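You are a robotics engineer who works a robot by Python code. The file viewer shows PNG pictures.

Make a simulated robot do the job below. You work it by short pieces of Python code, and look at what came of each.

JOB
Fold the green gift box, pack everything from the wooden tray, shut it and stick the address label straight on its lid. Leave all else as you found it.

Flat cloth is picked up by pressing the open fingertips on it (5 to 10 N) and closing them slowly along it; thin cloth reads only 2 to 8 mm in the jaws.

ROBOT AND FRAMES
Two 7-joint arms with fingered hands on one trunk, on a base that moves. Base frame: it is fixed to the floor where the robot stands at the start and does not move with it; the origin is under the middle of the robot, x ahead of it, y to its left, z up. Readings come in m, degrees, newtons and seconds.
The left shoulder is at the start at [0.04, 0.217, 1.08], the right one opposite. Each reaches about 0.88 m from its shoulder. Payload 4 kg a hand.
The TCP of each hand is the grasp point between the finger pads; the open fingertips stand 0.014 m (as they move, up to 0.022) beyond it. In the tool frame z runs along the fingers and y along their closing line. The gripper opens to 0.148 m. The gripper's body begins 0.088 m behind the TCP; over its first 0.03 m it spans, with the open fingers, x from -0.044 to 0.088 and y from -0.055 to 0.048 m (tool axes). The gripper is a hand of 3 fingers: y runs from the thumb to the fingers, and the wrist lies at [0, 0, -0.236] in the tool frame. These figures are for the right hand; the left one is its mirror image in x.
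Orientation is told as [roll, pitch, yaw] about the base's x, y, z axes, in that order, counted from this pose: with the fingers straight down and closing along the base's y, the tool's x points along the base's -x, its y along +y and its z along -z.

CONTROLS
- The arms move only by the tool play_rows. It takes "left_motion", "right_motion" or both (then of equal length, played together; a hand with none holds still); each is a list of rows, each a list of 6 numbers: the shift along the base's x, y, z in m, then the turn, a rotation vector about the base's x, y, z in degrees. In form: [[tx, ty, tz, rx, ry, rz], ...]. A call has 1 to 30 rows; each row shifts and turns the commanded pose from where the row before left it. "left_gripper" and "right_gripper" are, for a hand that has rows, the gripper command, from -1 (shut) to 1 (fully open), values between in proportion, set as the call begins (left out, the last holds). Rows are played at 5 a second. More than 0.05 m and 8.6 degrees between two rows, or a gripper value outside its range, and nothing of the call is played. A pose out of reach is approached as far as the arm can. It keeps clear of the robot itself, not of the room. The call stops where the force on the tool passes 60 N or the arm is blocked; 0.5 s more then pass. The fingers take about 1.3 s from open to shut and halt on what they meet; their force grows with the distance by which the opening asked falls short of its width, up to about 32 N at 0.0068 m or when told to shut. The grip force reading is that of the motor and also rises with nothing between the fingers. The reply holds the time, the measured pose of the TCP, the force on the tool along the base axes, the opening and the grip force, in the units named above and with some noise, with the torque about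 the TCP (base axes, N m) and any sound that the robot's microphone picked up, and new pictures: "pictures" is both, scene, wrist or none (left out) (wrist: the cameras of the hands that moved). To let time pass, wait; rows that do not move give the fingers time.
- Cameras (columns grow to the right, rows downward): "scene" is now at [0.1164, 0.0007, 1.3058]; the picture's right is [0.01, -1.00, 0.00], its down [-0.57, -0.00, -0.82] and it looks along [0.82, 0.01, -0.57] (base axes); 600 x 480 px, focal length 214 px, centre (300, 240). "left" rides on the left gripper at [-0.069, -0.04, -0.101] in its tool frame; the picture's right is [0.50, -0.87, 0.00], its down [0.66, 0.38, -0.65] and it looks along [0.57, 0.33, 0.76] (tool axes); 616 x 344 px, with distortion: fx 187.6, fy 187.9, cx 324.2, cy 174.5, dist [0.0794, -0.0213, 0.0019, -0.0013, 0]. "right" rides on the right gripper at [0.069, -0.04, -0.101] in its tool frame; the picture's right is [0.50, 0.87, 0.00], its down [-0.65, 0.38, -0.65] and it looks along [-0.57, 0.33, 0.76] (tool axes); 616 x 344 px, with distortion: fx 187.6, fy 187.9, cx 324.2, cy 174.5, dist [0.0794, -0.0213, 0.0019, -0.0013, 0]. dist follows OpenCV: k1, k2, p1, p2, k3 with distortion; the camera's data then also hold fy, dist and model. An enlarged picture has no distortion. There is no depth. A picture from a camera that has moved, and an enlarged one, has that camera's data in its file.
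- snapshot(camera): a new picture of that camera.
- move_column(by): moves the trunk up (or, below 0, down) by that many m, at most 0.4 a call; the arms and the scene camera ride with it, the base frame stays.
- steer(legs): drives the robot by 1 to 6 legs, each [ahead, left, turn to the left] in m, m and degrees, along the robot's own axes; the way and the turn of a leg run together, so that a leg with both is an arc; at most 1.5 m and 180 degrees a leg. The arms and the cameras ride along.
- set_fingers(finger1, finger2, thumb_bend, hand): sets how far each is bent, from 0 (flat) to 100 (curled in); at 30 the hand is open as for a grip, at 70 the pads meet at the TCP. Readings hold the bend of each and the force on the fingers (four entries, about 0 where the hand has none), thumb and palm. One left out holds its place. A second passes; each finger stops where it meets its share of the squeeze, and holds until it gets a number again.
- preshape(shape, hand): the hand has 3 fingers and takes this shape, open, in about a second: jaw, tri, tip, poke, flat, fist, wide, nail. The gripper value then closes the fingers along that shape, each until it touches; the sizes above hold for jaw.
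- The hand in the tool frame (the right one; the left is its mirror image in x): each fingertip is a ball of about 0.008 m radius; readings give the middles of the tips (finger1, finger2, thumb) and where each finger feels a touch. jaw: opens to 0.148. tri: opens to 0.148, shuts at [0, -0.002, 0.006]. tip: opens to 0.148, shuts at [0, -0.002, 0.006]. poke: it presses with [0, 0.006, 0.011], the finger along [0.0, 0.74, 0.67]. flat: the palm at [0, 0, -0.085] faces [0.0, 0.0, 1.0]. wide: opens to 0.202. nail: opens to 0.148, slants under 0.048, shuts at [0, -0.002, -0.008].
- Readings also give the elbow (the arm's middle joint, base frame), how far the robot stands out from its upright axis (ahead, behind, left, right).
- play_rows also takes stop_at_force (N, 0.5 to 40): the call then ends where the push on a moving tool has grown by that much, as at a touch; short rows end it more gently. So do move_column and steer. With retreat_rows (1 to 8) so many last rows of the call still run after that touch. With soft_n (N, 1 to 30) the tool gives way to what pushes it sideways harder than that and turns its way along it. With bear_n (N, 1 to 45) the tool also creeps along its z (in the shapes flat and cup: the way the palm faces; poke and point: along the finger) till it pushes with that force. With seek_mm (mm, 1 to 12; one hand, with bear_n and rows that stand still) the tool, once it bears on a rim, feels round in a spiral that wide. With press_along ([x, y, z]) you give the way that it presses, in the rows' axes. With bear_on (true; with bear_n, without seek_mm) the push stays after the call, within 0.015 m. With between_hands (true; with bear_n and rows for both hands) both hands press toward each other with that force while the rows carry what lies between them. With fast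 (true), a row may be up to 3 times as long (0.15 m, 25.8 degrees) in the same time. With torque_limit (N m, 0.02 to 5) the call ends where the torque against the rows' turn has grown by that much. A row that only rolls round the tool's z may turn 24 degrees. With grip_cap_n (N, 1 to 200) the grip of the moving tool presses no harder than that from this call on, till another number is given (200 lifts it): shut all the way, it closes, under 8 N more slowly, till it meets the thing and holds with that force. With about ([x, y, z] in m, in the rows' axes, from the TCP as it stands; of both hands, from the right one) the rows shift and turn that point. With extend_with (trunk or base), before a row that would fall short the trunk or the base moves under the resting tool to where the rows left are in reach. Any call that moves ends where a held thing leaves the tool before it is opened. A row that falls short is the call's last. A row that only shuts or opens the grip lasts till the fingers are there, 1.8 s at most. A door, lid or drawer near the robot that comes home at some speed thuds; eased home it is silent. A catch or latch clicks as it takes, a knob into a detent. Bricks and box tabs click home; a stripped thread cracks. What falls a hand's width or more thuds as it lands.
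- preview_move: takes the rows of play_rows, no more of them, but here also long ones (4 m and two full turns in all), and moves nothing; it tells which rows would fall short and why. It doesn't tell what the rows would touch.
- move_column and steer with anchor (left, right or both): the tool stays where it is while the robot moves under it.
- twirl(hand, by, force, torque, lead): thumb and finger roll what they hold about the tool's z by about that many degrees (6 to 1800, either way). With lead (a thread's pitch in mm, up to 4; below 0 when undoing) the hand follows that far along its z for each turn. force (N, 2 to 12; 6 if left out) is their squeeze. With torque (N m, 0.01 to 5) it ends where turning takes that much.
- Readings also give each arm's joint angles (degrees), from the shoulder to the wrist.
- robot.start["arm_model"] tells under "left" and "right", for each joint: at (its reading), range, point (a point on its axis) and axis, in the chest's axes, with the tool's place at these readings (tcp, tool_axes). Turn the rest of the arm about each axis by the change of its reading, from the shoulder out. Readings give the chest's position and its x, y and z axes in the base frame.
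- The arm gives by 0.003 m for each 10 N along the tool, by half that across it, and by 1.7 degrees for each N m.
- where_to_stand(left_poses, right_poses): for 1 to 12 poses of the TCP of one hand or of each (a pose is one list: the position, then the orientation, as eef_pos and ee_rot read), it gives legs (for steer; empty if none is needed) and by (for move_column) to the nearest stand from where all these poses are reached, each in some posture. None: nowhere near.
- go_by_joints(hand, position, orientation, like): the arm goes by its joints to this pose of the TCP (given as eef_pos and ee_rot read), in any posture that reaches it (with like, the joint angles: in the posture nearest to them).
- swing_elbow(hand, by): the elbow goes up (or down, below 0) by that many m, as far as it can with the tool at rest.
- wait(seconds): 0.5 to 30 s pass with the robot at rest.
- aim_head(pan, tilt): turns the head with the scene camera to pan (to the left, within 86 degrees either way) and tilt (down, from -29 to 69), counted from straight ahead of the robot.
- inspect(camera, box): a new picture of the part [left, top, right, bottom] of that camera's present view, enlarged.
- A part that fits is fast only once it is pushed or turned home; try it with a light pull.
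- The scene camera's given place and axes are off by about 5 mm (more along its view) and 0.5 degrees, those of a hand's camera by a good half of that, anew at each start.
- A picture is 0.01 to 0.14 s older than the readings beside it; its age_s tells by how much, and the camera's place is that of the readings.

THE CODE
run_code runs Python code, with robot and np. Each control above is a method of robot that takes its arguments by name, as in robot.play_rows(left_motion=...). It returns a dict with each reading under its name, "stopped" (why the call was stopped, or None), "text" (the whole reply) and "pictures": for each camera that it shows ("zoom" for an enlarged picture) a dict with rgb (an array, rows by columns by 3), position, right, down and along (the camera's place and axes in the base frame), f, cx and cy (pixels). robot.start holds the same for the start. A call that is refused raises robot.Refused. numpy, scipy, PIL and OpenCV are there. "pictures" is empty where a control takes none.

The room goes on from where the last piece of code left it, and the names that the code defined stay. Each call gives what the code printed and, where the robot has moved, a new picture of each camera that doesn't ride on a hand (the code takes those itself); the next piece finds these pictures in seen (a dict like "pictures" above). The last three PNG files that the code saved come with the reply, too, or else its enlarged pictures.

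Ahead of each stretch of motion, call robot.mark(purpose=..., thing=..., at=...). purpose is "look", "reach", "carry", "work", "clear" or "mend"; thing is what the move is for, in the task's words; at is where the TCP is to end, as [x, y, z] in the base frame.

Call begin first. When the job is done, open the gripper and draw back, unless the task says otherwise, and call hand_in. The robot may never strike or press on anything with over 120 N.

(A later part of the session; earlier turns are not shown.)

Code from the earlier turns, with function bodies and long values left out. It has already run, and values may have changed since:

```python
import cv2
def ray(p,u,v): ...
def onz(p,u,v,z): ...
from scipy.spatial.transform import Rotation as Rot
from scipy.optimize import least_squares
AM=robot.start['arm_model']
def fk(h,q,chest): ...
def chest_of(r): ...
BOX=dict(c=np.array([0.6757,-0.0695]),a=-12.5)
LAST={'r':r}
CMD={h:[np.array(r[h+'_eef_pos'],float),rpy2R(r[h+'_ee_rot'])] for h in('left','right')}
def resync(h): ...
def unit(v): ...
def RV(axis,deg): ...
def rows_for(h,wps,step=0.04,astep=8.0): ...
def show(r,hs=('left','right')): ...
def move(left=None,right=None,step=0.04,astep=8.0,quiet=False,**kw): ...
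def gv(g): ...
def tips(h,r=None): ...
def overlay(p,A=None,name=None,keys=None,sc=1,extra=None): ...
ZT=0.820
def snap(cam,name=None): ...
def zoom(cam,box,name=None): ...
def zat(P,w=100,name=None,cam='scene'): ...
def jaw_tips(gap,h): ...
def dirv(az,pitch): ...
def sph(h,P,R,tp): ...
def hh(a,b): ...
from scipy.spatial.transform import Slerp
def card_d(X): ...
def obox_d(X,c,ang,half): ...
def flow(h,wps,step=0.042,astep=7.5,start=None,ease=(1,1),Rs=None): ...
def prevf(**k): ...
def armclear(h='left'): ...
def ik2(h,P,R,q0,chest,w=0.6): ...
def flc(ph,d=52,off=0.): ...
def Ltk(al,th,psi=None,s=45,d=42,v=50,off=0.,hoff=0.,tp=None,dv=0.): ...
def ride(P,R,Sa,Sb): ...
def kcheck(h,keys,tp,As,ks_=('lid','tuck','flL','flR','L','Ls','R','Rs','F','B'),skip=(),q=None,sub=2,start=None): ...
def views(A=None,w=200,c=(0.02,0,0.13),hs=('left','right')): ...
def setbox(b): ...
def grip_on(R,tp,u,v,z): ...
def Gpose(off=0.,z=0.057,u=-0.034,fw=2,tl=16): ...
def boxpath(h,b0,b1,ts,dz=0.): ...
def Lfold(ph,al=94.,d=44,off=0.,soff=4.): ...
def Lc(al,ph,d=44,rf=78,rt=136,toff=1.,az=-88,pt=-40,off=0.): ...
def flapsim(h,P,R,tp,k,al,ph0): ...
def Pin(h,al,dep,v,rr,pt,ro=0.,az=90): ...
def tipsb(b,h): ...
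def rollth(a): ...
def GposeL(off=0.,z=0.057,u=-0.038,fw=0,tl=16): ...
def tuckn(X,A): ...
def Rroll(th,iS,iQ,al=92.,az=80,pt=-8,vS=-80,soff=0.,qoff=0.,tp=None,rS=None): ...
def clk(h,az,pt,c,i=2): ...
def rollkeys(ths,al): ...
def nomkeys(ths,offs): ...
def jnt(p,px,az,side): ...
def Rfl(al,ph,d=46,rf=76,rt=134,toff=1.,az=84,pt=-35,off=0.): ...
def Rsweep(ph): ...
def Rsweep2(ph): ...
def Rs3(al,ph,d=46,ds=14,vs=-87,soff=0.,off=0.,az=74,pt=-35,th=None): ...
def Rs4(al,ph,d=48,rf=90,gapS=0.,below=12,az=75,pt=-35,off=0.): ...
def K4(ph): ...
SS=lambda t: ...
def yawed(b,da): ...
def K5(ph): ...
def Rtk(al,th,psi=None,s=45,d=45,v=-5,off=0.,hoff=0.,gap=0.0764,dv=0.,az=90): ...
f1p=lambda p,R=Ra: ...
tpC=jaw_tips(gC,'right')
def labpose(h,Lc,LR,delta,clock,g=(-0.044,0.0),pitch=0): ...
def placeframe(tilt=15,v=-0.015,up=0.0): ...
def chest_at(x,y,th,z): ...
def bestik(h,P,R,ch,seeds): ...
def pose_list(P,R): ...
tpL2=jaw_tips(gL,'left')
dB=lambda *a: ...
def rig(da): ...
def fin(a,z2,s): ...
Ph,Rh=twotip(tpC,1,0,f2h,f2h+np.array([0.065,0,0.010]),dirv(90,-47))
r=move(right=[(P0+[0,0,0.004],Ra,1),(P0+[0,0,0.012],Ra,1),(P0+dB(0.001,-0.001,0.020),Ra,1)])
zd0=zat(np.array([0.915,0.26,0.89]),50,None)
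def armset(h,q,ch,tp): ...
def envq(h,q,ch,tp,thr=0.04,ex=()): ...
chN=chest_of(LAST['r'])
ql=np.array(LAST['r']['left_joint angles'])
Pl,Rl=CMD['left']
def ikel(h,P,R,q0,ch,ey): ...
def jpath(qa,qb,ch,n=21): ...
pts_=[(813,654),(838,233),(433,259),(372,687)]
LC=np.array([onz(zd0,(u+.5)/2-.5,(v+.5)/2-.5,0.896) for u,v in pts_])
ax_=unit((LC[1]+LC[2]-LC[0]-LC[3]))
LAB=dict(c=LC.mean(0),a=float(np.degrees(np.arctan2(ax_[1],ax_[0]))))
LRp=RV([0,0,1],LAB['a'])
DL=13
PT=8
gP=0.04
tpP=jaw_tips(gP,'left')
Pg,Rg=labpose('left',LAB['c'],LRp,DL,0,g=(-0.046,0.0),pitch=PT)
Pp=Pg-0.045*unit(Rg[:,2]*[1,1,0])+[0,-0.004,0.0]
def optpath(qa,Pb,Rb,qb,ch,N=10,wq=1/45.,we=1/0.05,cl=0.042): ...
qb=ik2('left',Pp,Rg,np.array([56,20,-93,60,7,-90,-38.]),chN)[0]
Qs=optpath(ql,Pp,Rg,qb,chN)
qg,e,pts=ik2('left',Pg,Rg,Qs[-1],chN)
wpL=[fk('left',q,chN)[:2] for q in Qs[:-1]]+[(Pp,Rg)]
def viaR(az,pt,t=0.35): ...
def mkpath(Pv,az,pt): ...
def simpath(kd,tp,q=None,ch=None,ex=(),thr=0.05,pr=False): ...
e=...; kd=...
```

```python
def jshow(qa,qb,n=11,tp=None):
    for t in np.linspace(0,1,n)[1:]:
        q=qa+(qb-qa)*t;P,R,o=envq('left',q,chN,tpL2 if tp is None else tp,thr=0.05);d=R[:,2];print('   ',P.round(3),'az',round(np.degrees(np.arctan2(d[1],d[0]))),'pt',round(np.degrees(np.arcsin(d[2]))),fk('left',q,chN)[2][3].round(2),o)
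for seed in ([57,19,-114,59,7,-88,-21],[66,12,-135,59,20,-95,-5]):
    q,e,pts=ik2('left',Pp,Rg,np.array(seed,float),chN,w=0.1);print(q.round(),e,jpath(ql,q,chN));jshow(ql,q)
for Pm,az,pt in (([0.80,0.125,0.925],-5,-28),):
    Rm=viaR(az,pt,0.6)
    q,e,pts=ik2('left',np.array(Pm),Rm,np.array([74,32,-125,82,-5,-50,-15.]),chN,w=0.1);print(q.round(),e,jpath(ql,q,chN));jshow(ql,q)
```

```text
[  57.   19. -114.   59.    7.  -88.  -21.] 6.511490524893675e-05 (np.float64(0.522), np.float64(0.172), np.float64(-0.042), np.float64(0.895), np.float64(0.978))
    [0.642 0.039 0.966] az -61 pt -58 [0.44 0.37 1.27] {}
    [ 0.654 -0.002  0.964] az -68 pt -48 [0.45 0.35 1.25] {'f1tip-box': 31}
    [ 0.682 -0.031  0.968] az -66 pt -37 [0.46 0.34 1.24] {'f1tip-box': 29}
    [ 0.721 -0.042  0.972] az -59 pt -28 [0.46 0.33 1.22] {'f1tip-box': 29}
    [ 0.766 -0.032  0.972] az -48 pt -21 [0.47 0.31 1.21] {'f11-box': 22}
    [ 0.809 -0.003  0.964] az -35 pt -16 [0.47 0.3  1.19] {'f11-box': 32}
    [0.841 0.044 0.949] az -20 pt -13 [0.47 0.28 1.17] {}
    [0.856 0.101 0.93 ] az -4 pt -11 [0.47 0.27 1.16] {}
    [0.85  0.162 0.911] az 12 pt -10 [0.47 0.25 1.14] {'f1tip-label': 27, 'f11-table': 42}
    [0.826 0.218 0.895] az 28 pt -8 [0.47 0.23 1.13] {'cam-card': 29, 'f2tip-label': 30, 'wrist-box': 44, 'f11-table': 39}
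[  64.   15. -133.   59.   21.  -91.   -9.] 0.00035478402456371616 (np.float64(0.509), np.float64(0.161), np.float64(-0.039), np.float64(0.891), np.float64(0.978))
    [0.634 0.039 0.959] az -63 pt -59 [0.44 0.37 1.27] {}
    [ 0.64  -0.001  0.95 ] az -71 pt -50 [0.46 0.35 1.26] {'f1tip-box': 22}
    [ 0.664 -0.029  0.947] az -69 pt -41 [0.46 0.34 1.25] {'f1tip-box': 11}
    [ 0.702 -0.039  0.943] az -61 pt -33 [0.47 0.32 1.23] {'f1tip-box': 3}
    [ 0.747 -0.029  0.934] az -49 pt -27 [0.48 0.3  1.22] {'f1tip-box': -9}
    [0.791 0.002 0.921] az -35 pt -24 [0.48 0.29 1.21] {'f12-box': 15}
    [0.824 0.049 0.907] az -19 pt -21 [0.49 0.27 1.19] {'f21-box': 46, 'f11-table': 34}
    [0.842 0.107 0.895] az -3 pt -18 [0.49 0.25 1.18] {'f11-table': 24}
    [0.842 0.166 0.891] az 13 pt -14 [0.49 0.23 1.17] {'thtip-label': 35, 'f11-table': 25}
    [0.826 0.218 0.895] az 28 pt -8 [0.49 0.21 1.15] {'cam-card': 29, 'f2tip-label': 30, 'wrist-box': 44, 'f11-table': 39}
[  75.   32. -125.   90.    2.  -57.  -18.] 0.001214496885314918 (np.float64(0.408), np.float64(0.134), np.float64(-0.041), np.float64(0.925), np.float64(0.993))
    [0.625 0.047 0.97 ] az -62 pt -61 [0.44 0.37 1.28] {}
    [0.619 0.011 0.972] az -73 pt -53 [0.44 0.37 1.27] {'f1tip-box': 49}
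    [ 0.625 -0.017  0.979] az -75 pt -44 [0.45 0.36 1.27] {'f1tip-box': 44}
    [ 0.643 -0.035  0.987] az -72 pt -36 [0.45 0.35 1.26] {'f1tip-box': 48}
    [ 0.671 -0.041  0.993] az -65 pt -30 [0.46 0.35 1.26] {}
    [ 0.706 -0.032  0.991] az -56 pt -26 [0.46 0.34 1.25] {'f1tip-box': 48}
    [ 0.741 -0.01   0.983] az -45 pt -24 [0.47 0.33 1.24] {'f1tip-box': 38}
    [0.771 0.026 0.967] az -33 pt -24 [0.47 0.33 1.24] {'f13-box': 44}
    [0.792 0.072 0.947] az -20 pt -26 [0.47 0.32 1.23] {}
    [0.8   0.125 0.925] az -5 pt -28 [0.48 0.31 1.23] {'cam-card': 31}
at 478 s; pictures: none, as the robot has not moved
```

```python
def jres(qa,qb,n,tp):
    out=[];Pv,Rv=fk('left',qa,chN)[:2]
    for t in np.linspace(0,1,n+1)[1:]:
        q=qa+(qb-qa)*t;P,R,nm,C,rad=armset('left',q,chN,tp)
        out+=list((P-Pv)/0.03)+list(Rot.from_matrix(R@Rv.T).as_rotvec(degrees=True)/12);Pv,Rv=P,R
        out+=[max(0,0.036-(card_d(C)-rad).min())*300,max(0,0.045-(obox_d(C,[*BOX['c'],0.858],BOX['a'],[0.082,0.116,0.039])-rad).min())*200,max(0,0.045-(C[:,2]-rad).min()+ZT)*200]
    return out
def fv(qm):
    P,R,pts=fk('left',qm,chN);n=6
    return np.r_[jres(ql,qm,5,tpL2),(Pp-P)/0.03/np.sqrt(n),Rot.from_matrix(Rg@R.T).as_rotvec(degrees=True)/12/np.sqrt(n),(qm[5]+22)*0.5,(qm[:4]-np.array([78,35,-118,88]))/25]
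s=least_squares(fv,np.array([80,35,-125,87,-60,-22,20.]),max_nfev=60);qm=s.x;print(qm.round(),jpath(ql,qm,chN));jshow(ql,qm,7)
Pm,Rm,_=fk('left',qm,chN)
kd=flow('left',[(np.array([0.822,0.150,0.915]),Slerp([0,1],Rot.from_matrix([Rm,Rg]))(0.62).as_matrix()),(Pp,Rg)],step=0.035,astep=7,start=(Pm,Rm))
simpath(kd,tpP,q=qm,pr=True)
```

```text
[  80.   40. -124.   87.  -62.  -21.   23.] (np.float64(0.202), np.float64(0.058), np.float64(0.029), np.float64(0.959), np.float64(0.978))
    [0.641 0.061 0.965] az -57 pt -60 [0.44 0.37 1.28] {}
    [0.651 0.041 0.96 ] az -63 pt -53 [0.44 0.37 1.27] {}
    [0.672 0.03  0.959] az -63 pt -45 [0.44 0.36 1.27] {'f1tip-box': 46}
    [0.703 0.032 0.962] az -57 pt -38 [0.45 0.36 1.26] {'f1tip-box': 43}
    [0.741 0.048 0.966] az -49 pt -31 [0.45 0.35 1.26] {'cam-card': 48}
    [0.781 0.081 0.971] az -39 pt -25 [0.46 0.35 1.26] {'cam-card': 34}
    [0.786 0.084 0.966] [79, 39, -124, 88, -51, -23, 11] 0 [0.46 0.35 1.25] {'cam-card': 34}
    [0.793 0.091 0.958] [78, 38, -124, 88, -36, -29, -1] 0 [0.46 0.34 1.25] {'cam-card': 34}
    [0.801 0.1   0.948] [76, 36, -123, 88, -24, -36, -11] 0 [0.46 0.33 1.24] {'cam-card': 35}
    [0.809 0.111 0.938] [74, 35, -122, 87, -15, -44, -17] 0 [0.47 0.32 1.22] {'cam-card': 36}
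    [0.815 0.123 0.93 ] [72, 33, -121, 86, -9, -52, -20] 0 [0.47 0.31 1.21] {'cam-card': 37}
    [0.819 0.136 0.922] [69, 31, -119, 83, -4, -60, -22] 0 [0.47 0.3  1.2 ] {'cam-card': 38}
    [0.822 0.149 0.915] [67, 29, -118, 81, -1, -67, -23] 0 [0.47 0.29 1.18] {'cam-card': 37}
    [0.823 0.164 0.909] [64, 27, -116, 77, 2, -74, -23] 0 [0.47 0.28 1.17] {'cam-card': 34, 'f1tip-label': 48}
    [0.825 0.181 0.904] [61, 25, -114, 72, 4, -80, -23] 0 [0.47 0.27 1.15] {'cam-card': 31, 'thtip-label': 43}
    [0.826 0.199 0.899] [59, 22, -113, 66, 5, -85, -23] 0 [0.47 0.25 1.14] {'cam-card': 29, 'thtip-label': 37, 'f11-table': 48}
    [0.826 0.212 0.896] [57, 21, -112, 62, 6, -87, -22] 0 [0.46 0.24 1.13] {'cam-card': 29, 'f2tip-label': 29, 'wrist-box': 48, 'f11-table': 44}
    [0.826 0.218 0.895] [57, 20, -112, 59, 6, -88, -22] 0 [0.46 0.23 1.12] {'cam-card': 29, 'f2tip-label': 27, 'wrist-box': 44, 'f11-table': 43}
at 478 s; pictures: none, as the robot has not moved
```

```python
print(min(hh(sph('left',*fk('left',ql+(qm-ql)*t,chN)[:2],tpL2),sph('right',*CMD['right'],tpC))[0] for t in np.linspace(0,1,11)))
robot.mark(purpose='reach',thing='address label',at=[float(x) for x in Pg])
pl=pose_list(Pm,Rm)
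r=robot.go_by_joints(hand='left',position=pl[:3],orientation=pl[3:],like=[float(x) for x in qm]);LAST['r']=r;resync('left');show(r,['left']);armclear()
_=snap('left','l.png')
```

```text
80
Traceback (most recent call last):
  File "code278", line 4, in <module>
    pl=pose_list(Pm,Rm)
  File "code255", line 3, in pose_list
    rpy=Rot.from_matrix(R@R0.T).as_euler('xyz',degrees=True);assert np.allclose(rpy2R(rpy),R,atol=1e-6);return [float(x) for x in (*P,*rpy)]
                                                                    ~~~~~~~~~~~^^^^^^^^^^^^^^^^^^^^^^^^
AssertionError
at 478 s; pictures: none, as the robot has not moved
```

```python
Rm=Rot.from_matrix(Rm).as_matrix();pl=pose_list(Pm,Rm)
r=robot.go_by_joints(hand='left',position=pl[:3],orientation=pl[3:],like=[float(x) for x in qm]);LAST['r']=r;resync('left');show(r,['left']);armclear()
pL1=snap('left');_=overlay(pL1,None,'l.png',['lid'],sc=2,extra=LC)
```

```text
t 481.7 stopped: None
left box mm [134.6 185.2 151. ] W [0.7809 0.0801 0.971 ] err [0. 0. 0.] rot [-57.8, 38.0, 72.3] F(box) [0.9 0.5 0. ] gap 0.0627 gf 0.0 ff [0.0, 0.1, 0.0, 0.0, 0.0, 0.0]
   q [78.5, 40.8, -121.8, 88.7, -60.4, -19.6, 18.2] elbow [0.4488, 0.3562, 1.2516]
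elbow [0.4488, 0.3562, 1.2516] arm-card 35
at 482 s; pictures: scene, l.png
```

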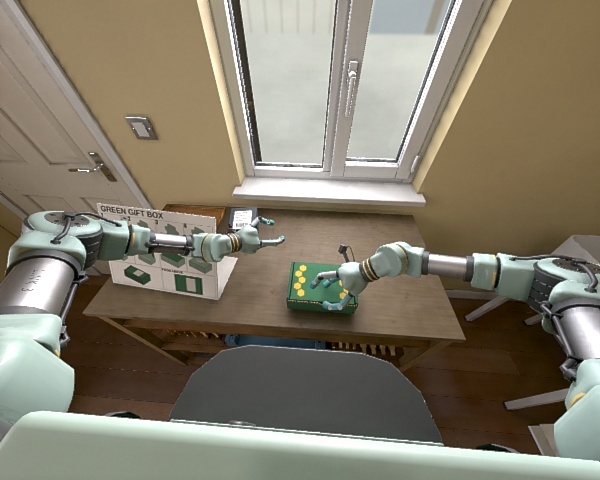

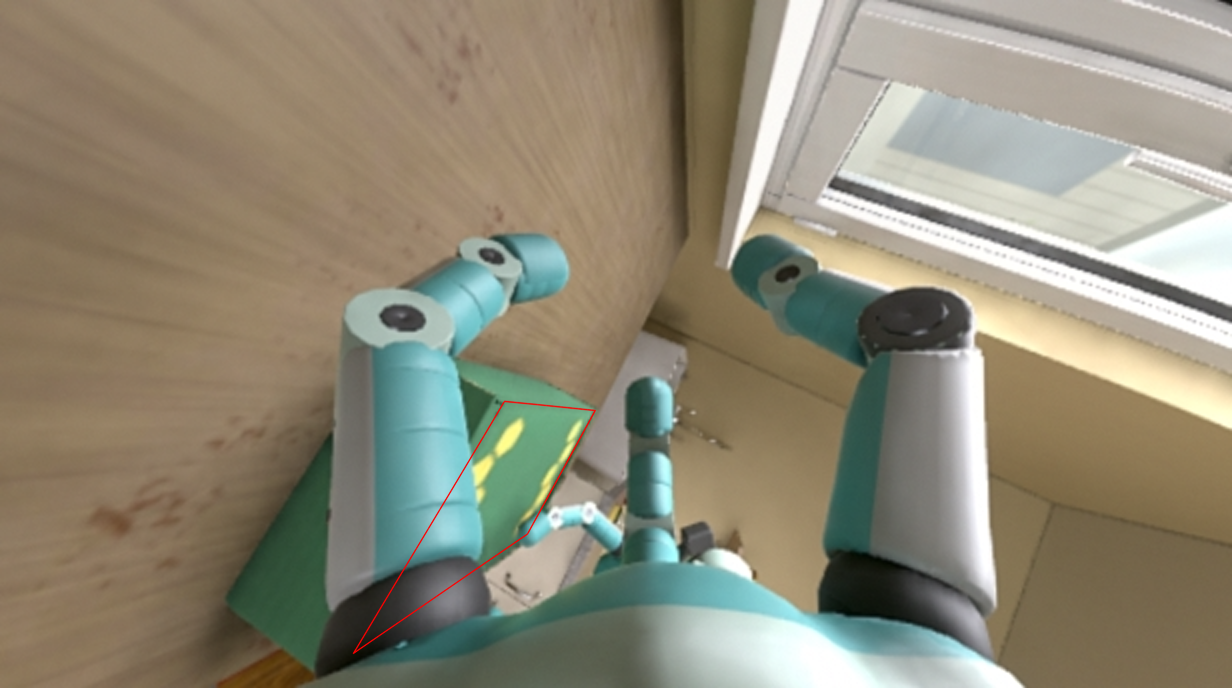

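```python
Pm,Rm=CMD['left'];ql=np.array(LAST['r']['left_joint angles']);chN=chest_of(LAST['r'])
kd=flow('left',[(np.array([0.822,0.148,0.917]),Slerp([0,1],Rot.from_matrix([Rm,Rg]))(0.62).as_matrix()),(Pp,Rg)],step=0.035,astep=7)
print(simpath(kd,tpP))
Pq,Rq=labpose('left',*placeframe(14),DL,0,g=(-0.046,0.0),pitch=0)
chain=[(k[0],k[1]) for k in kd[::2]]+[(Pp,Rg),(Pg,Rg),(Pg+[0,0,0.03],Rg),(np.array([0.78,0.08,0.96]),Slerp([0,1],Rot.from_matrix([Rg,Rq]))(0.4).as_matrix()),(Pq+[0.02,0.05,0.04],Rq),(Pq,Rq)]
print(robot.preview_move(left_motion=rows_for('left',chain,0.3,60)[0])['text'].split('\n')[0])
kh=flow('right',[(CMD['right'][0]+dB(0.035,-0.022,0.026),Slerp([0,1],Rot.from_matrix([CMD['right'][1],Rh]))(0.4).as_matrix()),(Ph,Rh)],step=0.02,astep=5);print(len(kd),len(kh))
zc=zoom('scene',[160,262,220,310],'c.png')
```

```text
(array([  56.5868,   19.9593, -111.7974,   59.684 ,    5.9106,  -88.1031,
        -21.8276]), 0, {'cam-card': 29, 'f1tip-label': 44, 'thtip-label': 37, 'f11-table': 45, 'f2tip-label': 27, 'wrist-box': 44, 'f21-table': 43})
every row is in reach
12 10
at 482 s; pictures: scene, c.png
```

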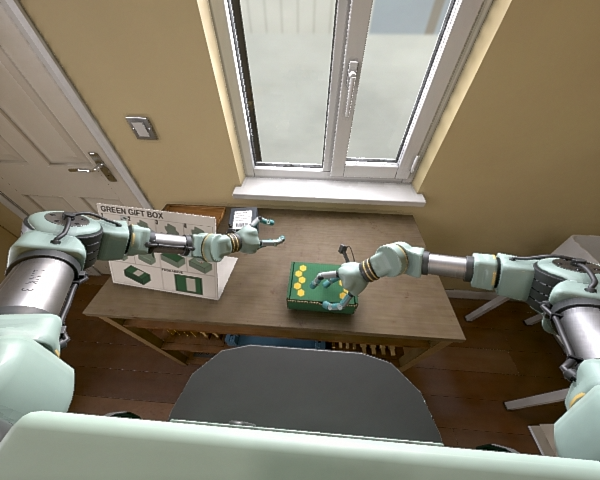

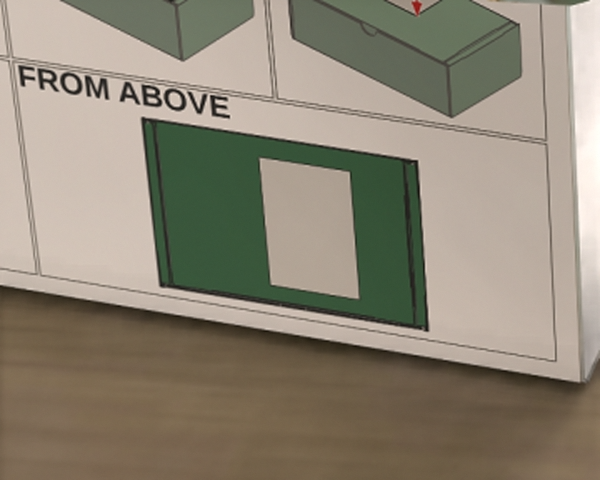

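```python
Hm=cv2.getPerspectiveTransform(np.float32([(143,118),(417,161),(428,331),(161,285)]),np.float32([(76,116),(76,-116),(-76,-116),(-76,116)]))
Lq=cv2.perspectiveTransform(np.float32([[(259,157),(351,172),(359,299),(271,284)]]),Hm)[0];print(Lq.round(1),Lq.mean(0))
robot.mark(purpose='reach',thing='address label',at=[float(x) for x in Pg])
r=move(left=kd,right=kh,left_gripper=gv(gP));armclear()
pL2=snap('left');_=overlay(pL2,None,'l.png',['lid'],sc=2,extra=LC)
zd1=zat(np.array([0.87,0.24,0.89]),70,None);_=overlay(zd1,None,'d.png',['base'],sc=2,extra=np.r_[LC,tips('left')])
```

```text
[[ 57.4  18. ]
 [ 57.1 -59.8]
 [-57.3 -58.5]
 [-57.3  17.4]] [ -0.0154 -20.7207]
t 485.4 stopped: None
  > left joints allow a turn about the tool's z of: [170.0, -240.0]
  > right joints allow a turn about the tool's z of: [300.0, -80.0]
left box mm [190.5 318.2  76.6] W [0.8271 0.2168 0.8966] err [ 1.3 -0.9  1.7] rot [-82.2, -0.2, 118.3] F(box) [-0.6  0.9  0.3] gap 0.0398 gf 0.1 ff [0.0, 0.0, 0.1, 0.0, 0.0, 0.1]
   q [58.7, 19.4, -116.1, 60.8, 10.0, -90.6, -19.1] elbow [0.4694, 0.2343, 1.1334]
right box mm [ 70.9 -65.9 160.3] W [ 0.7353 -0.1749  0.9803] err [ 1.  -0.5 -1.9] rot [-43.1, 8.8, -175.6] F(box) [-0.  -0.5  0.2] gap 0.0606 gf 0.0 ff [0.1, 0.0, 0.0, 0.0, 0.1, 0.0]
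   q [72.1, 41.6, -92.8, 82.6, -77.2, 50.0, -84.3] elbow [0.5147, -0.5172, 1.2386]
elbow [0.4694, 0.2343, 1.1334] arm-card 65
at 485 s; pictures: scene, l.png, d.png
```

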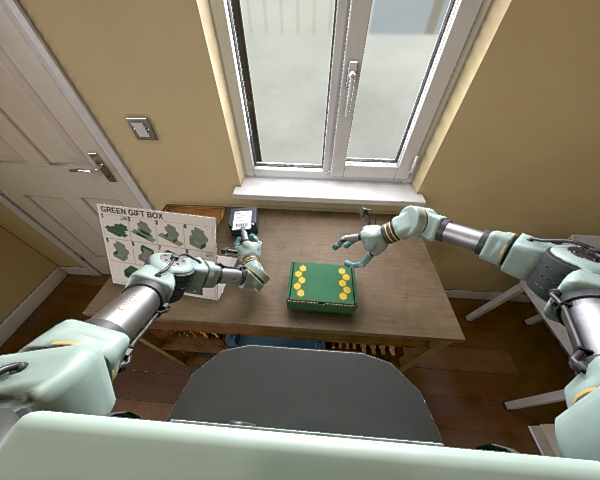

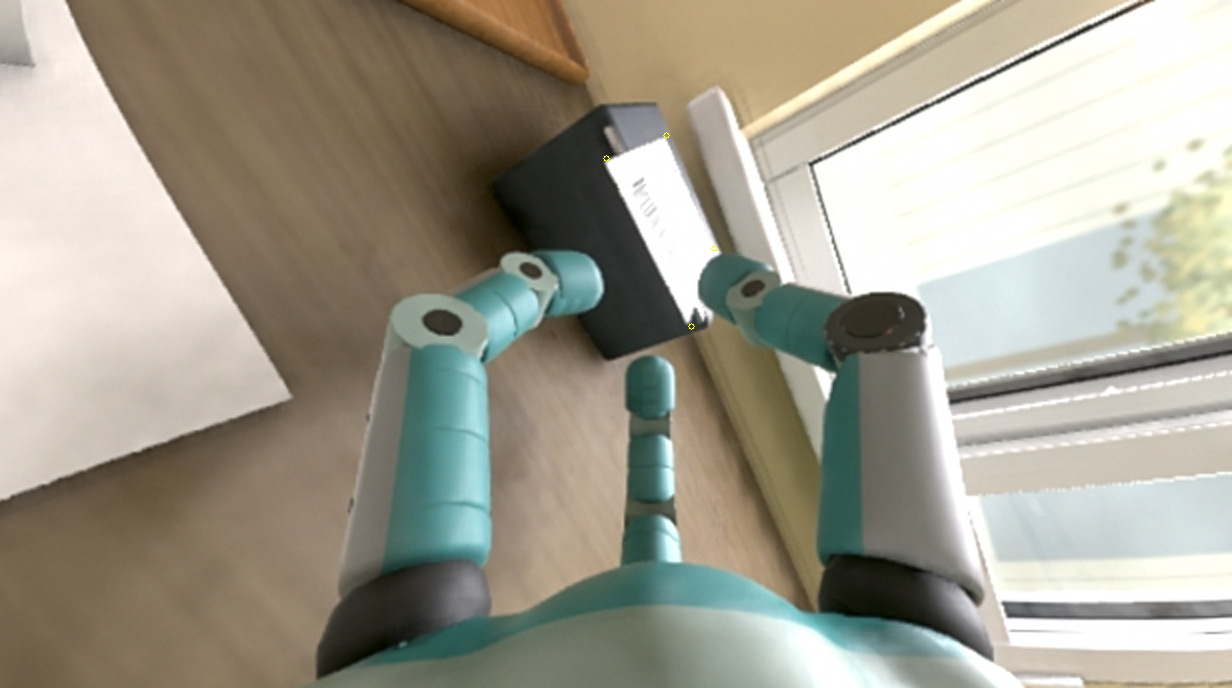

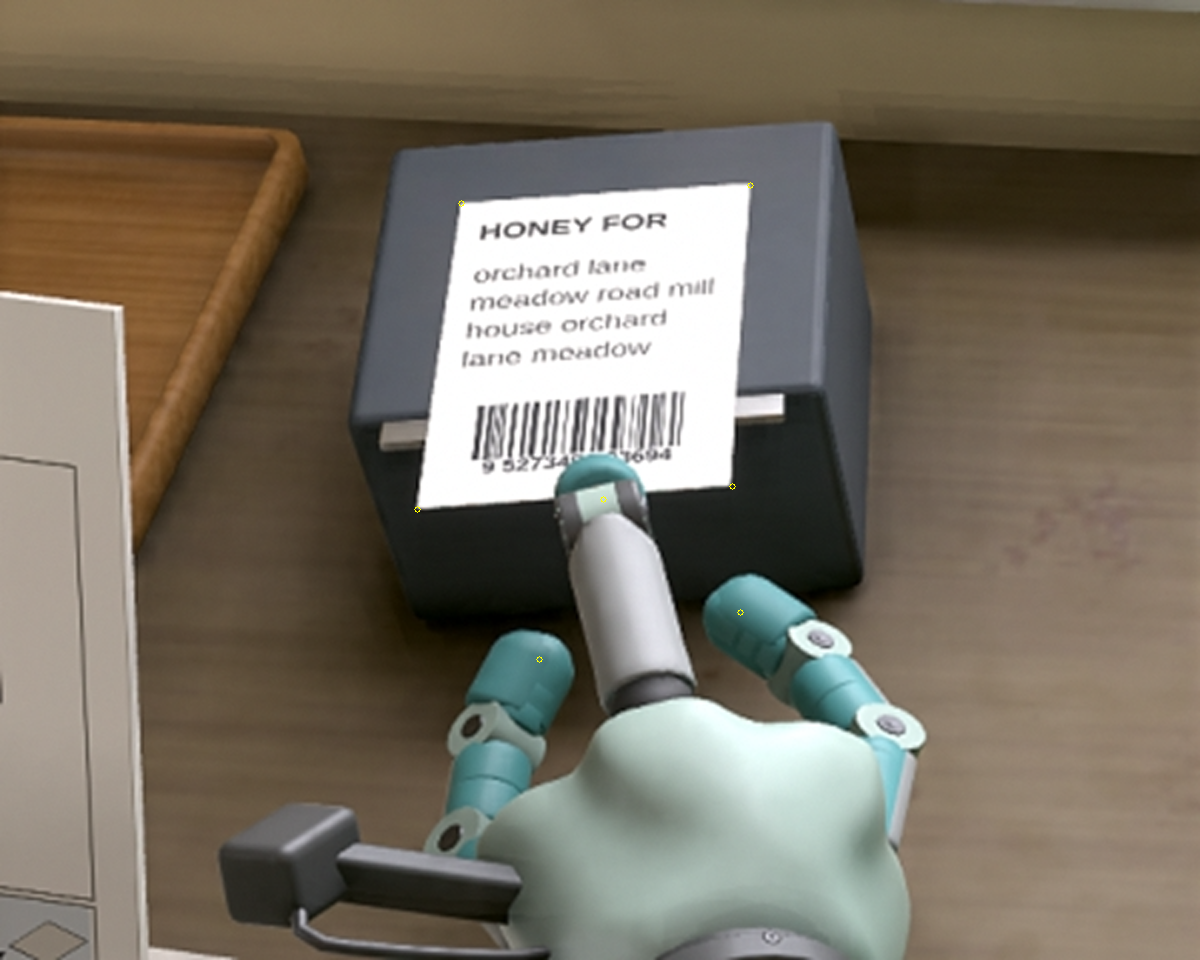

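```python
zl=zat(np.array([0.872,0.262,0.893]),150,None,'left');_=overlay(zl,None,'l.png',['base'],sc=2,extra=LC)
```

```text
at 485 s; pictures: l.png
```

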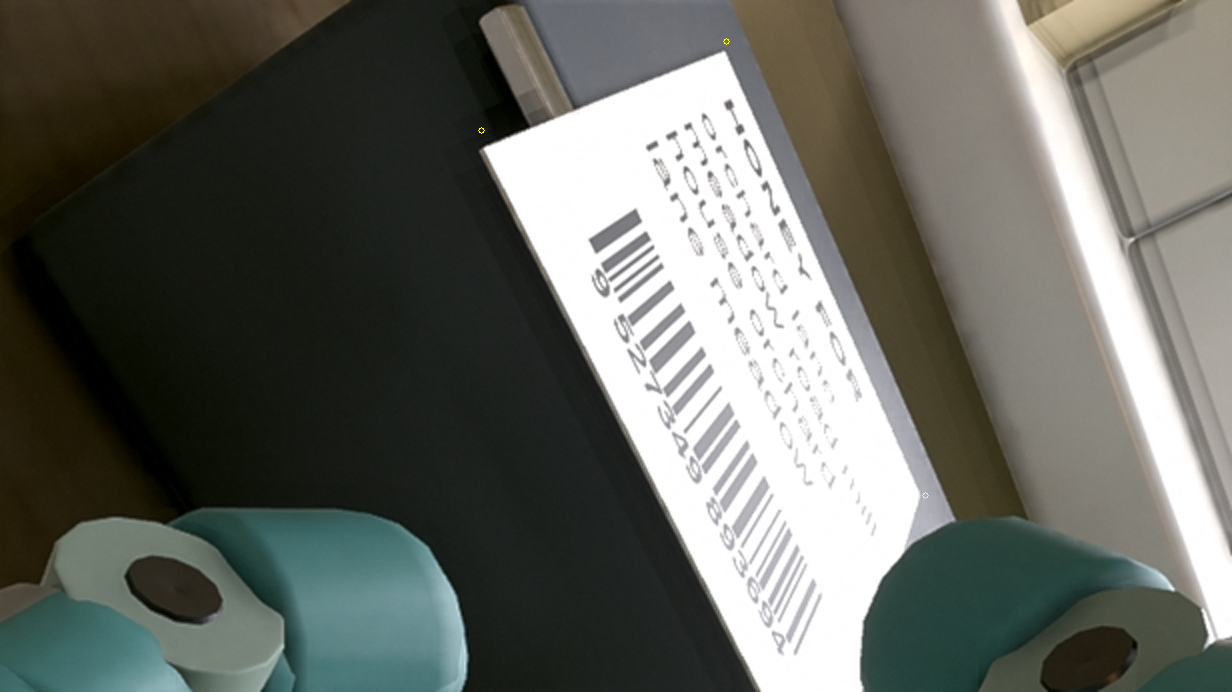

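```python
def t2(*obs):
    A_=np.zeros((3,3));b_=np.zeros(3);L=[]
    for p,(u,v) in obs:
        o,d=ray(p,(u+.5)/2-.5,(v+.5)/2-.5);M=np.eye(3)-np.outer(d,d);A_+=M;b_+=M@o;L.append((o,M))
    X=np.linalg.solve(A_,b_);return X,[round(1000*np.linalg.norm(M@(X-o)),1) for o,M in L]
loc=lambda X:((X-LAB['c'])@LRp*1000).round(1)
for nm,a,b in (('FL',(417,509),(483,148)),('BL',(461,203),(726,51)),('BR',(750,184),(920,495)),('barL',(381,441),(482,19))):
    X,e=t2((zd1,a),(zl,b));print(nm,X.round(4),loc(X),e)
```

```text
FL [0.8504 0.279  0.8957] [-57.3  37.4  -0.3] [np.float64(0.7), np.float64(0.7)]
BL [0.9618 0.3089 0.8955] [58.  37.5 -0.5] [np.float64(0.6), np.float64(0.6)]
BR [0.9815 0.2362 0.8951] [ 58.3 -37.9  -0.9] [np.float64(0.1), np.float64(0.1)]
barL [0.8761 0.2988 0.8913] [-27.3  49.9  -4.7] [np.float64(1.0), np.float64(1.0)]
at 485 s; pictures: none, as the robot has not moved
```

```python
LAB['c']=np.array([0.9157,0.2574,0.8953])
Pg,Rg=labpose('left',LAB['c'],LRp,DL,0,g=(-0.0445,0.0),pitch=PT);Pg=Pg+[0,0,-0.0012]
kg=flow('left',[(Pg,Rg)],step=0.012)
robot.mark(purpose='reach',thing='address label',at=[float(x) for x in Pg])
r=move(left=kg,grip_cap_n=12);armclear()
print([loc(t) for t in tips('left')])
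zl=zat(np.array([0.872,0.25,0.893]),220,None,'left');_=overlay(zl,None,'l.png',['base'],sc=2,extra=LC)
```

```text
t 487.8 stopped: None
  > left joints allow a turn about the tool's z of: [160.0, -220.0]
left box mm [232.9 341.2  72.5] W [0.8677 0.2428 0.8925] err [ 0.5 -0.1 -0.5] rot [-82.2, -0.3, 118.3] F(box) [-0.4 -0.9  0. ] gap 0.0398 gf 0.1 ff [0.0, 0.0, 0.0, 0.0, 0.0, 0.0]
   q [59.1, 14.9, -119.2, 44.1, 6.4, -75.3, -20.2] elbow [0.4775, 0.2055, 1.1287]
elbow [0.4775, 0.2055, 1.1287] arm-card 38
[array([-51.6,  23.5, -17.6]), array([-40.3, -23.7, -18.5]), array([-40.4,   0.9,  23.5])]
at 488 s; pictures: scene, l.png
```

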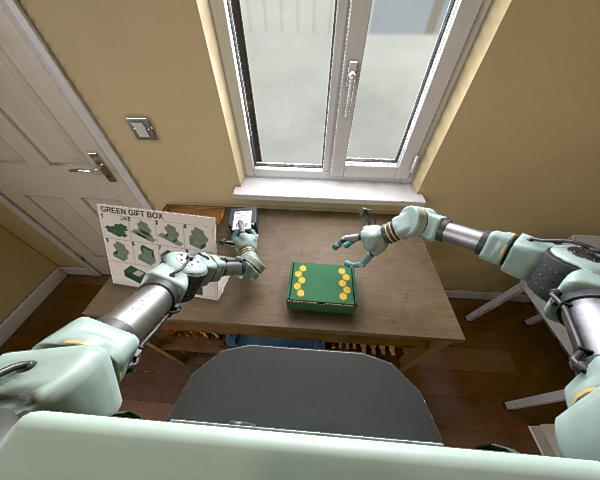

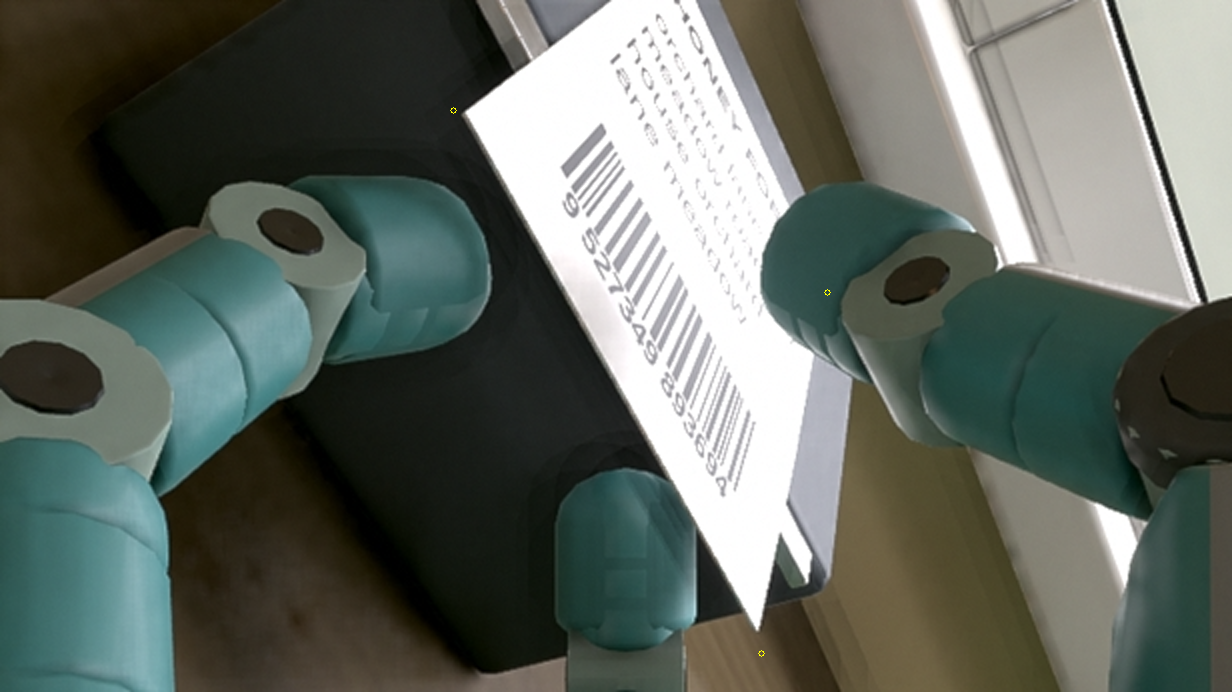

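```python
P0,Ra=CMD['left'];P1=P0+[0,0,0.0025]
robot.mark(purpose='reach',thing='address label',at=[float(x) for x in P1])
r=move(left=[(P1,Ra,1),(P1,Ra,4)],left_gripper=-1,grip_cap_n=12)
print([loc(t) for t in tips('left')],r['left_fingertips'],r.get('left_touch'))
zl=zat(np.array([0.872,0.25,0.893]),220,None,'left');_=overlay(zl,None,'l.png',['base'],sc=2,extra=LC)
zd2=zat(np.array([0.89,0.25,0.89]),60,None);_=overlay(zd2,None,'d.png',['base'],sc=2,extra=LC)
```

```text
t 489.6 stopped: None
  > left joints allow a turn about the tool's z of: [160.0, -220.0]
left box mm [231.5 341.1  74.2] W [0.8663 0.2426 0.8942] err [-0.9 -0.3 -1.3] rot [-82.2, -0.2, 118.3] F(box) [ 0.2 -0.6 -0.1] gap 0.0003 gf 12.0 ff [0.0, 0.1, 0.1, 0.1, 2.3, 0.1]
   q [59.3, 15.2, -118.9, 45.0, 6.6, -75.8, -20.4] elbow [0.4803, 0.2089, 1.1292]
[array([-47.5,   5.5,  -6.2]), array([-44.1,  -7.1,  -6.6]), array([-44.7,  -0.3,   8.8])] [[-0.0058, 0.0043, 0.0062], [0.0072, 0.0046, 0.0066], [0.0004, -0.0107, 0.0055]] [None, None, [-0.0008, -0.0041, 0.0073]]
at 490 s; pictures: scene, l.png, d.png
```

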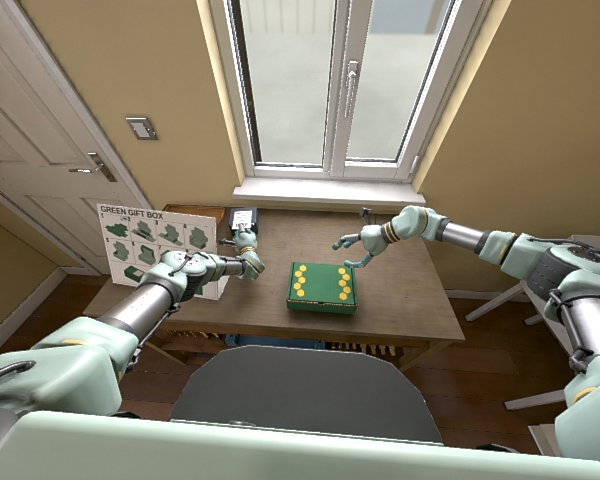

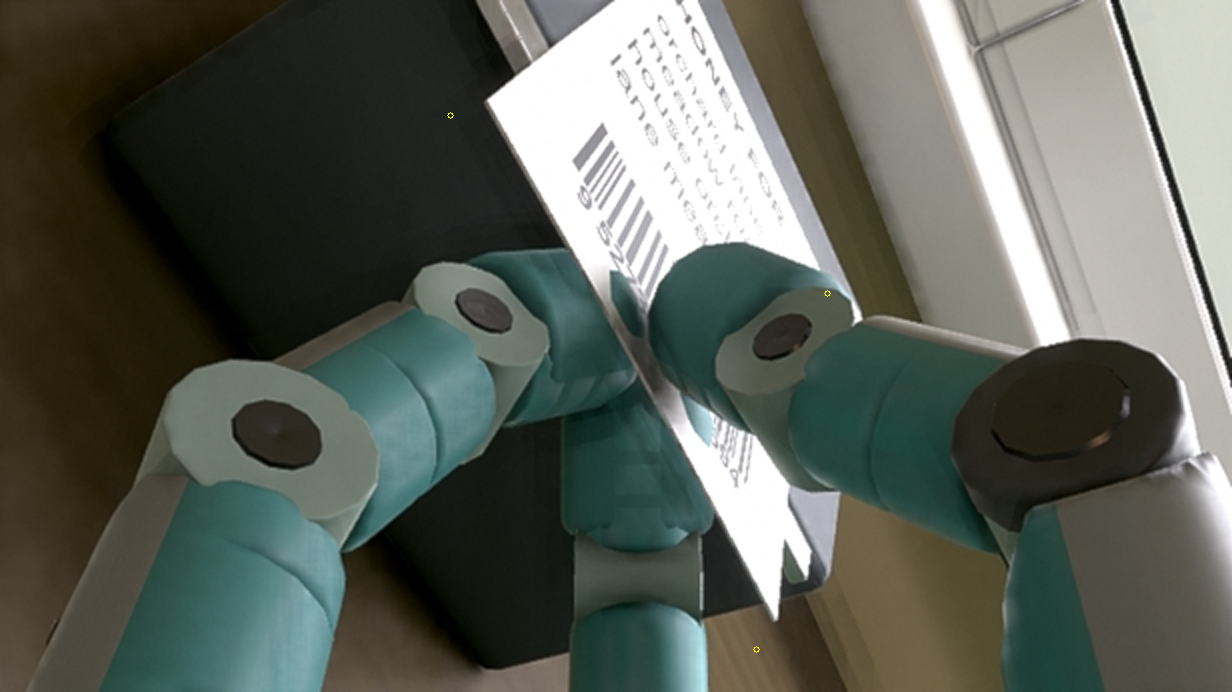

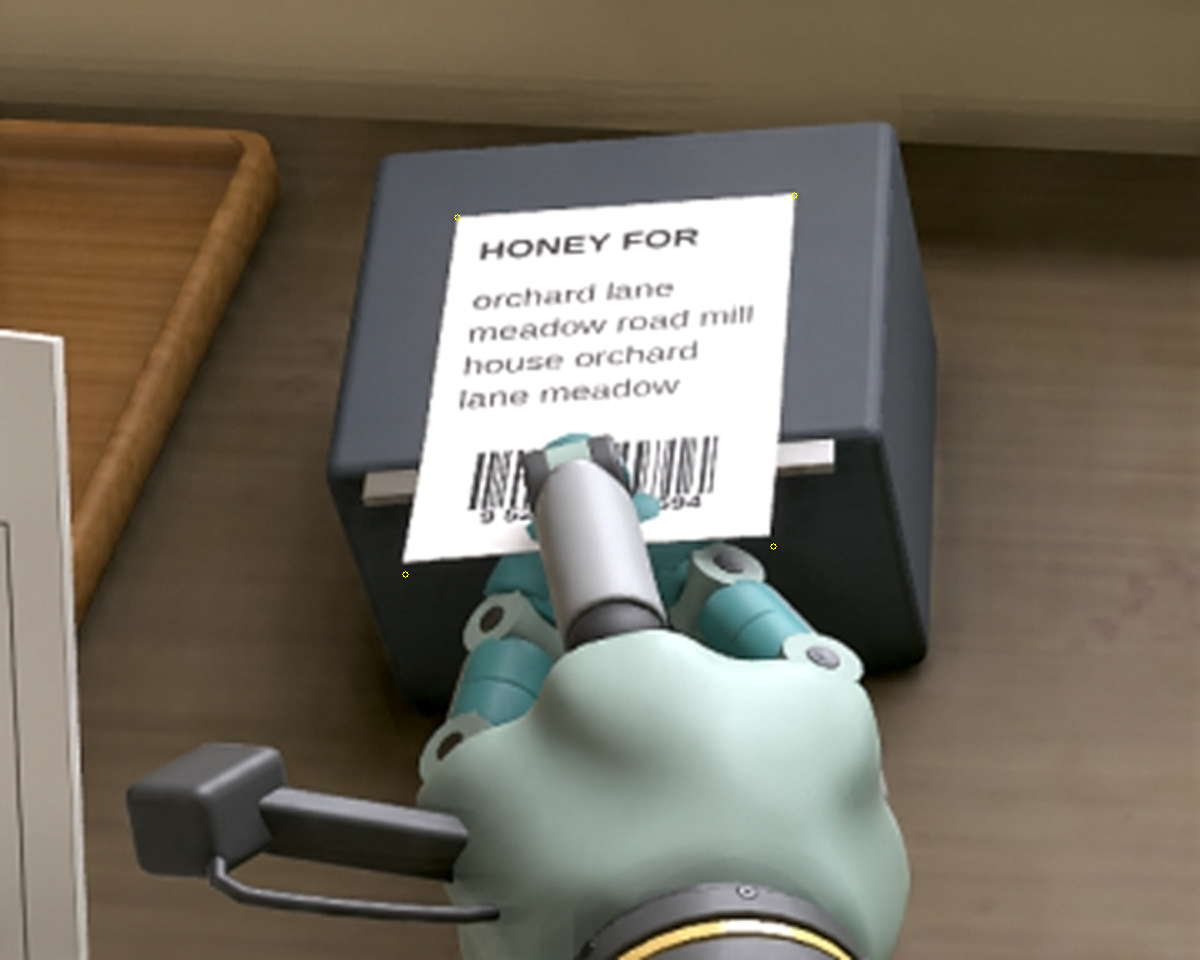

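```python
P0,Ra=CMD['left'];bk=-LRp[:,0]
ks=[(P0+bk*0.002+[0,0,0.003],Ra,1),(P0+bk*0.006+[0,0,0.008],Ra,1),(P0+bk*0.010+[0,0,0.014],Ra,1)]
robot.mark(purpose='carry',thing='address label',at=[float(x) for x in Pq])
r=move(left=ks,stop_at_force=5)
print(r['left_fingertips'],r.get('left_touch'))
zl=zat(np.array([0.872,0.25,0.905]),220,None,'left');_=overlay(zl,None,'l.png',['base'],sc=2,extra=LC)
zd2=zat(np.array([0.89,0.25,0.89]),60,None);_=overlay(zd2,None,'d.png',['base'],sc=2,extra=LC)
```

```text
t 490.9 stopped: None
  > left joints allow a turn about the tool's z of: [160.0, -240.0]
left box mm [221.7 340.5  89.1] W [0.8566 0.2413 0.9091] err [-1.   1.  -0.4] rot [-82.2, -0.2, 118.3] F(box) [-0.2  1.2 -0.2] gap 0.0012 gf 12.2 ff [0.0, 0.0, 0.0, 0.1, 10.7, 0.0]
   q [60.9, 19.1, -116.9, 54.7, 8.2, -82.0, -21.4] elbow [0.4762, 0.2324, 1.1448]
[[-0.0046, 0.003, 0.0054], [0.0062, 0.0026, 0.0042], [-0.0001, -0.0081, 0.0053]] [None, None, [-0.0003, -0.0037, 0.0058]]
at 491 s; pictures: scene, l.png, d.png
```

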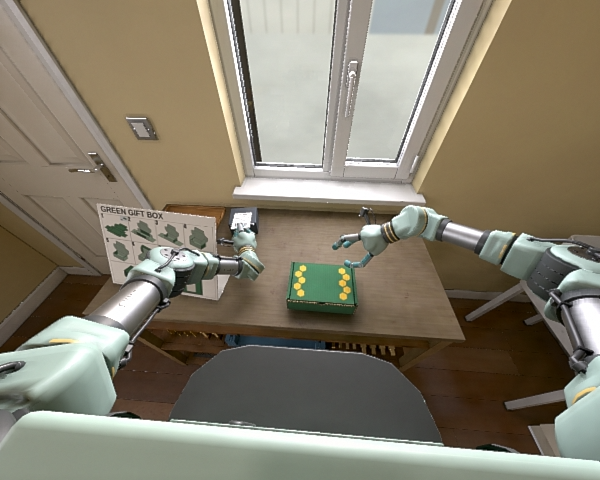

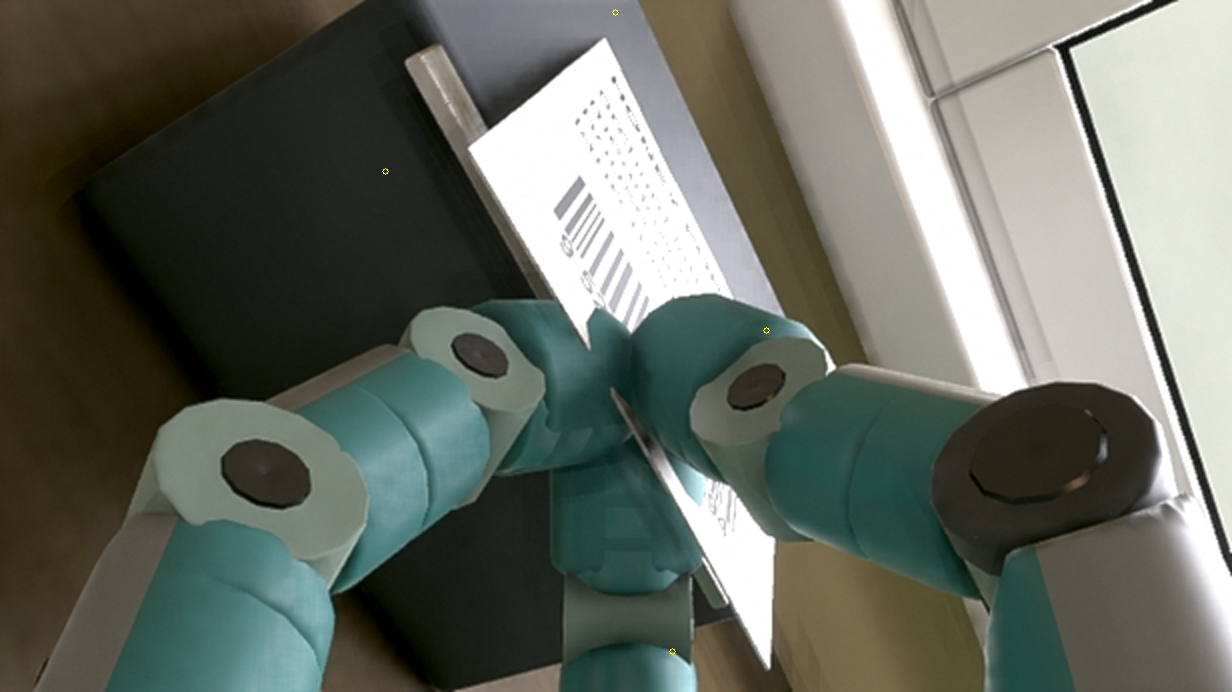

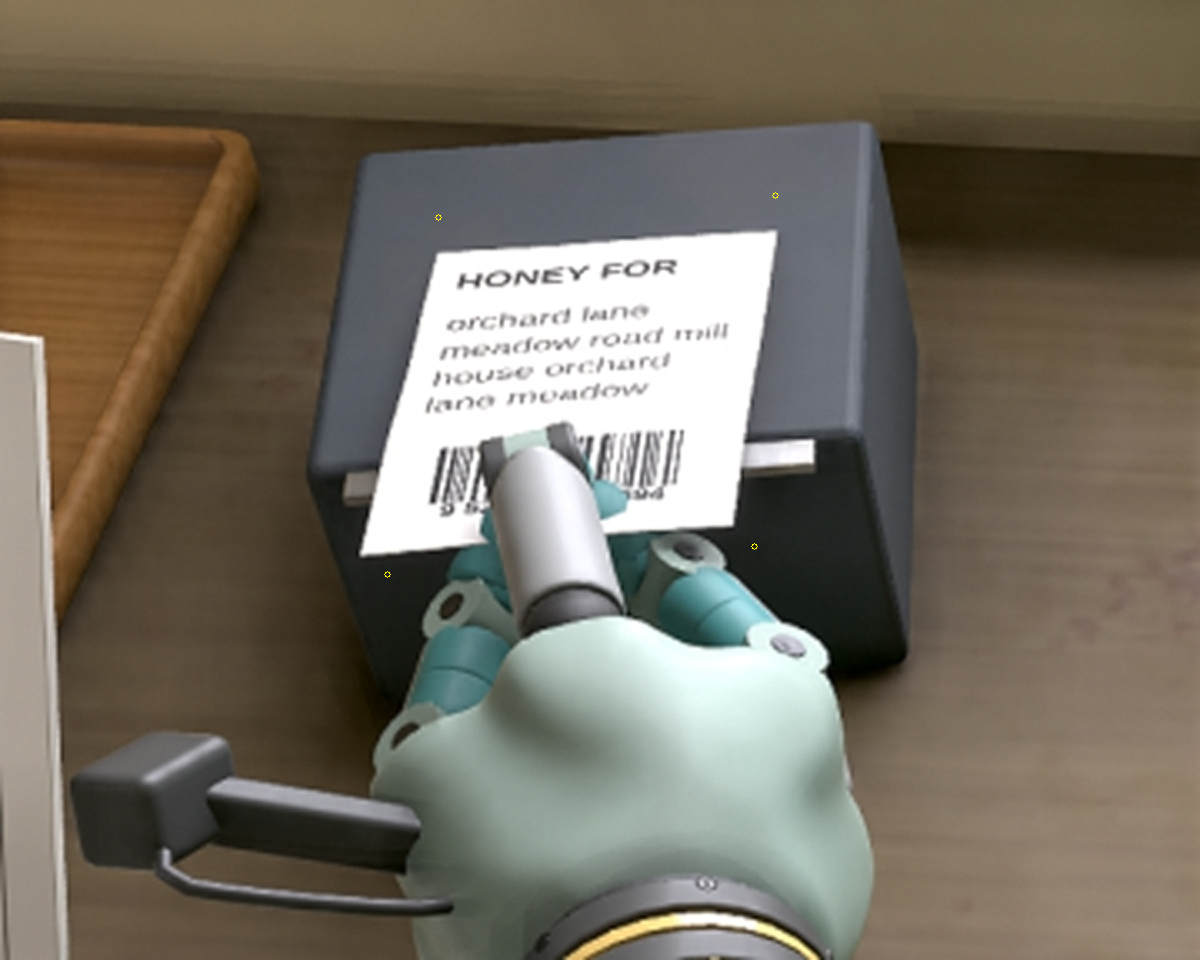

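```python
P0,Ra=CMD['left'];ql=np.array(LAST['r']['left_joint angles']);chN=chest_of(LAST['r']);tp0=jaw_tips(0.002,'left')
R2=RV([0,0,1],-2)@Ra
kk=flow('left',[(P0+[-0.005,-0.010,0.024],Ra),(np.array([0.825,0.165,0.962]),R2)],step=0.02)
print(simpath(kk,tp0,ex=('label',),pr=True));prevf(left=kk)
```

```text
[0.856 0.238 0.919] [62, 19, -117, 56, 9, -82, -22] 0 [0.48 0.23 1.15] {'cam-card': 41, 'f2tip-disp': 30}
    [0.853 0.231 0.932] [63, 21, -116, 61, 10, -86, -23] 0 [0.48 0.24 1.16] {'cam-card': 32, 'f2tip-disp': 42}
    [0.848 0.22  0.943] [64, 22, -115, 66, 11, -89, -24] 0 [0.48 0.25 1.16] {'cam-card': 22}
    [0.841 0.205 0.953] [64, 23, -113, 70, 13, -93, -25] 0 [0.48 0.25 1.16] {'cam-card': 17}
    [0.834 0.186 0.96 ] [64, 22, -112, 74, 14, -97, -25] 0 [0.48 0.25 1.16] {'cam-card': 22}
    [0.828 0.172 0.962] [63, 22, -111, 76, 15, -99, -26] 0 [0.48 0.25 1.16] {'cam-card': 32}
    [0.825 0.165 0.962] [63, 22, -111, 76, 15, -100, -26] 0 [0.48 0.25 1.16] {'cam-card': 38}
(array([  63.0879,   21.5217, -110.744 ,   76.4676,   15.0789, -100.421 ,
        -25.6359]), 0, {'cam-card': 17, 'f2tip-disp': 30})
every row is in reach
at 491 s; pictures: scene
```

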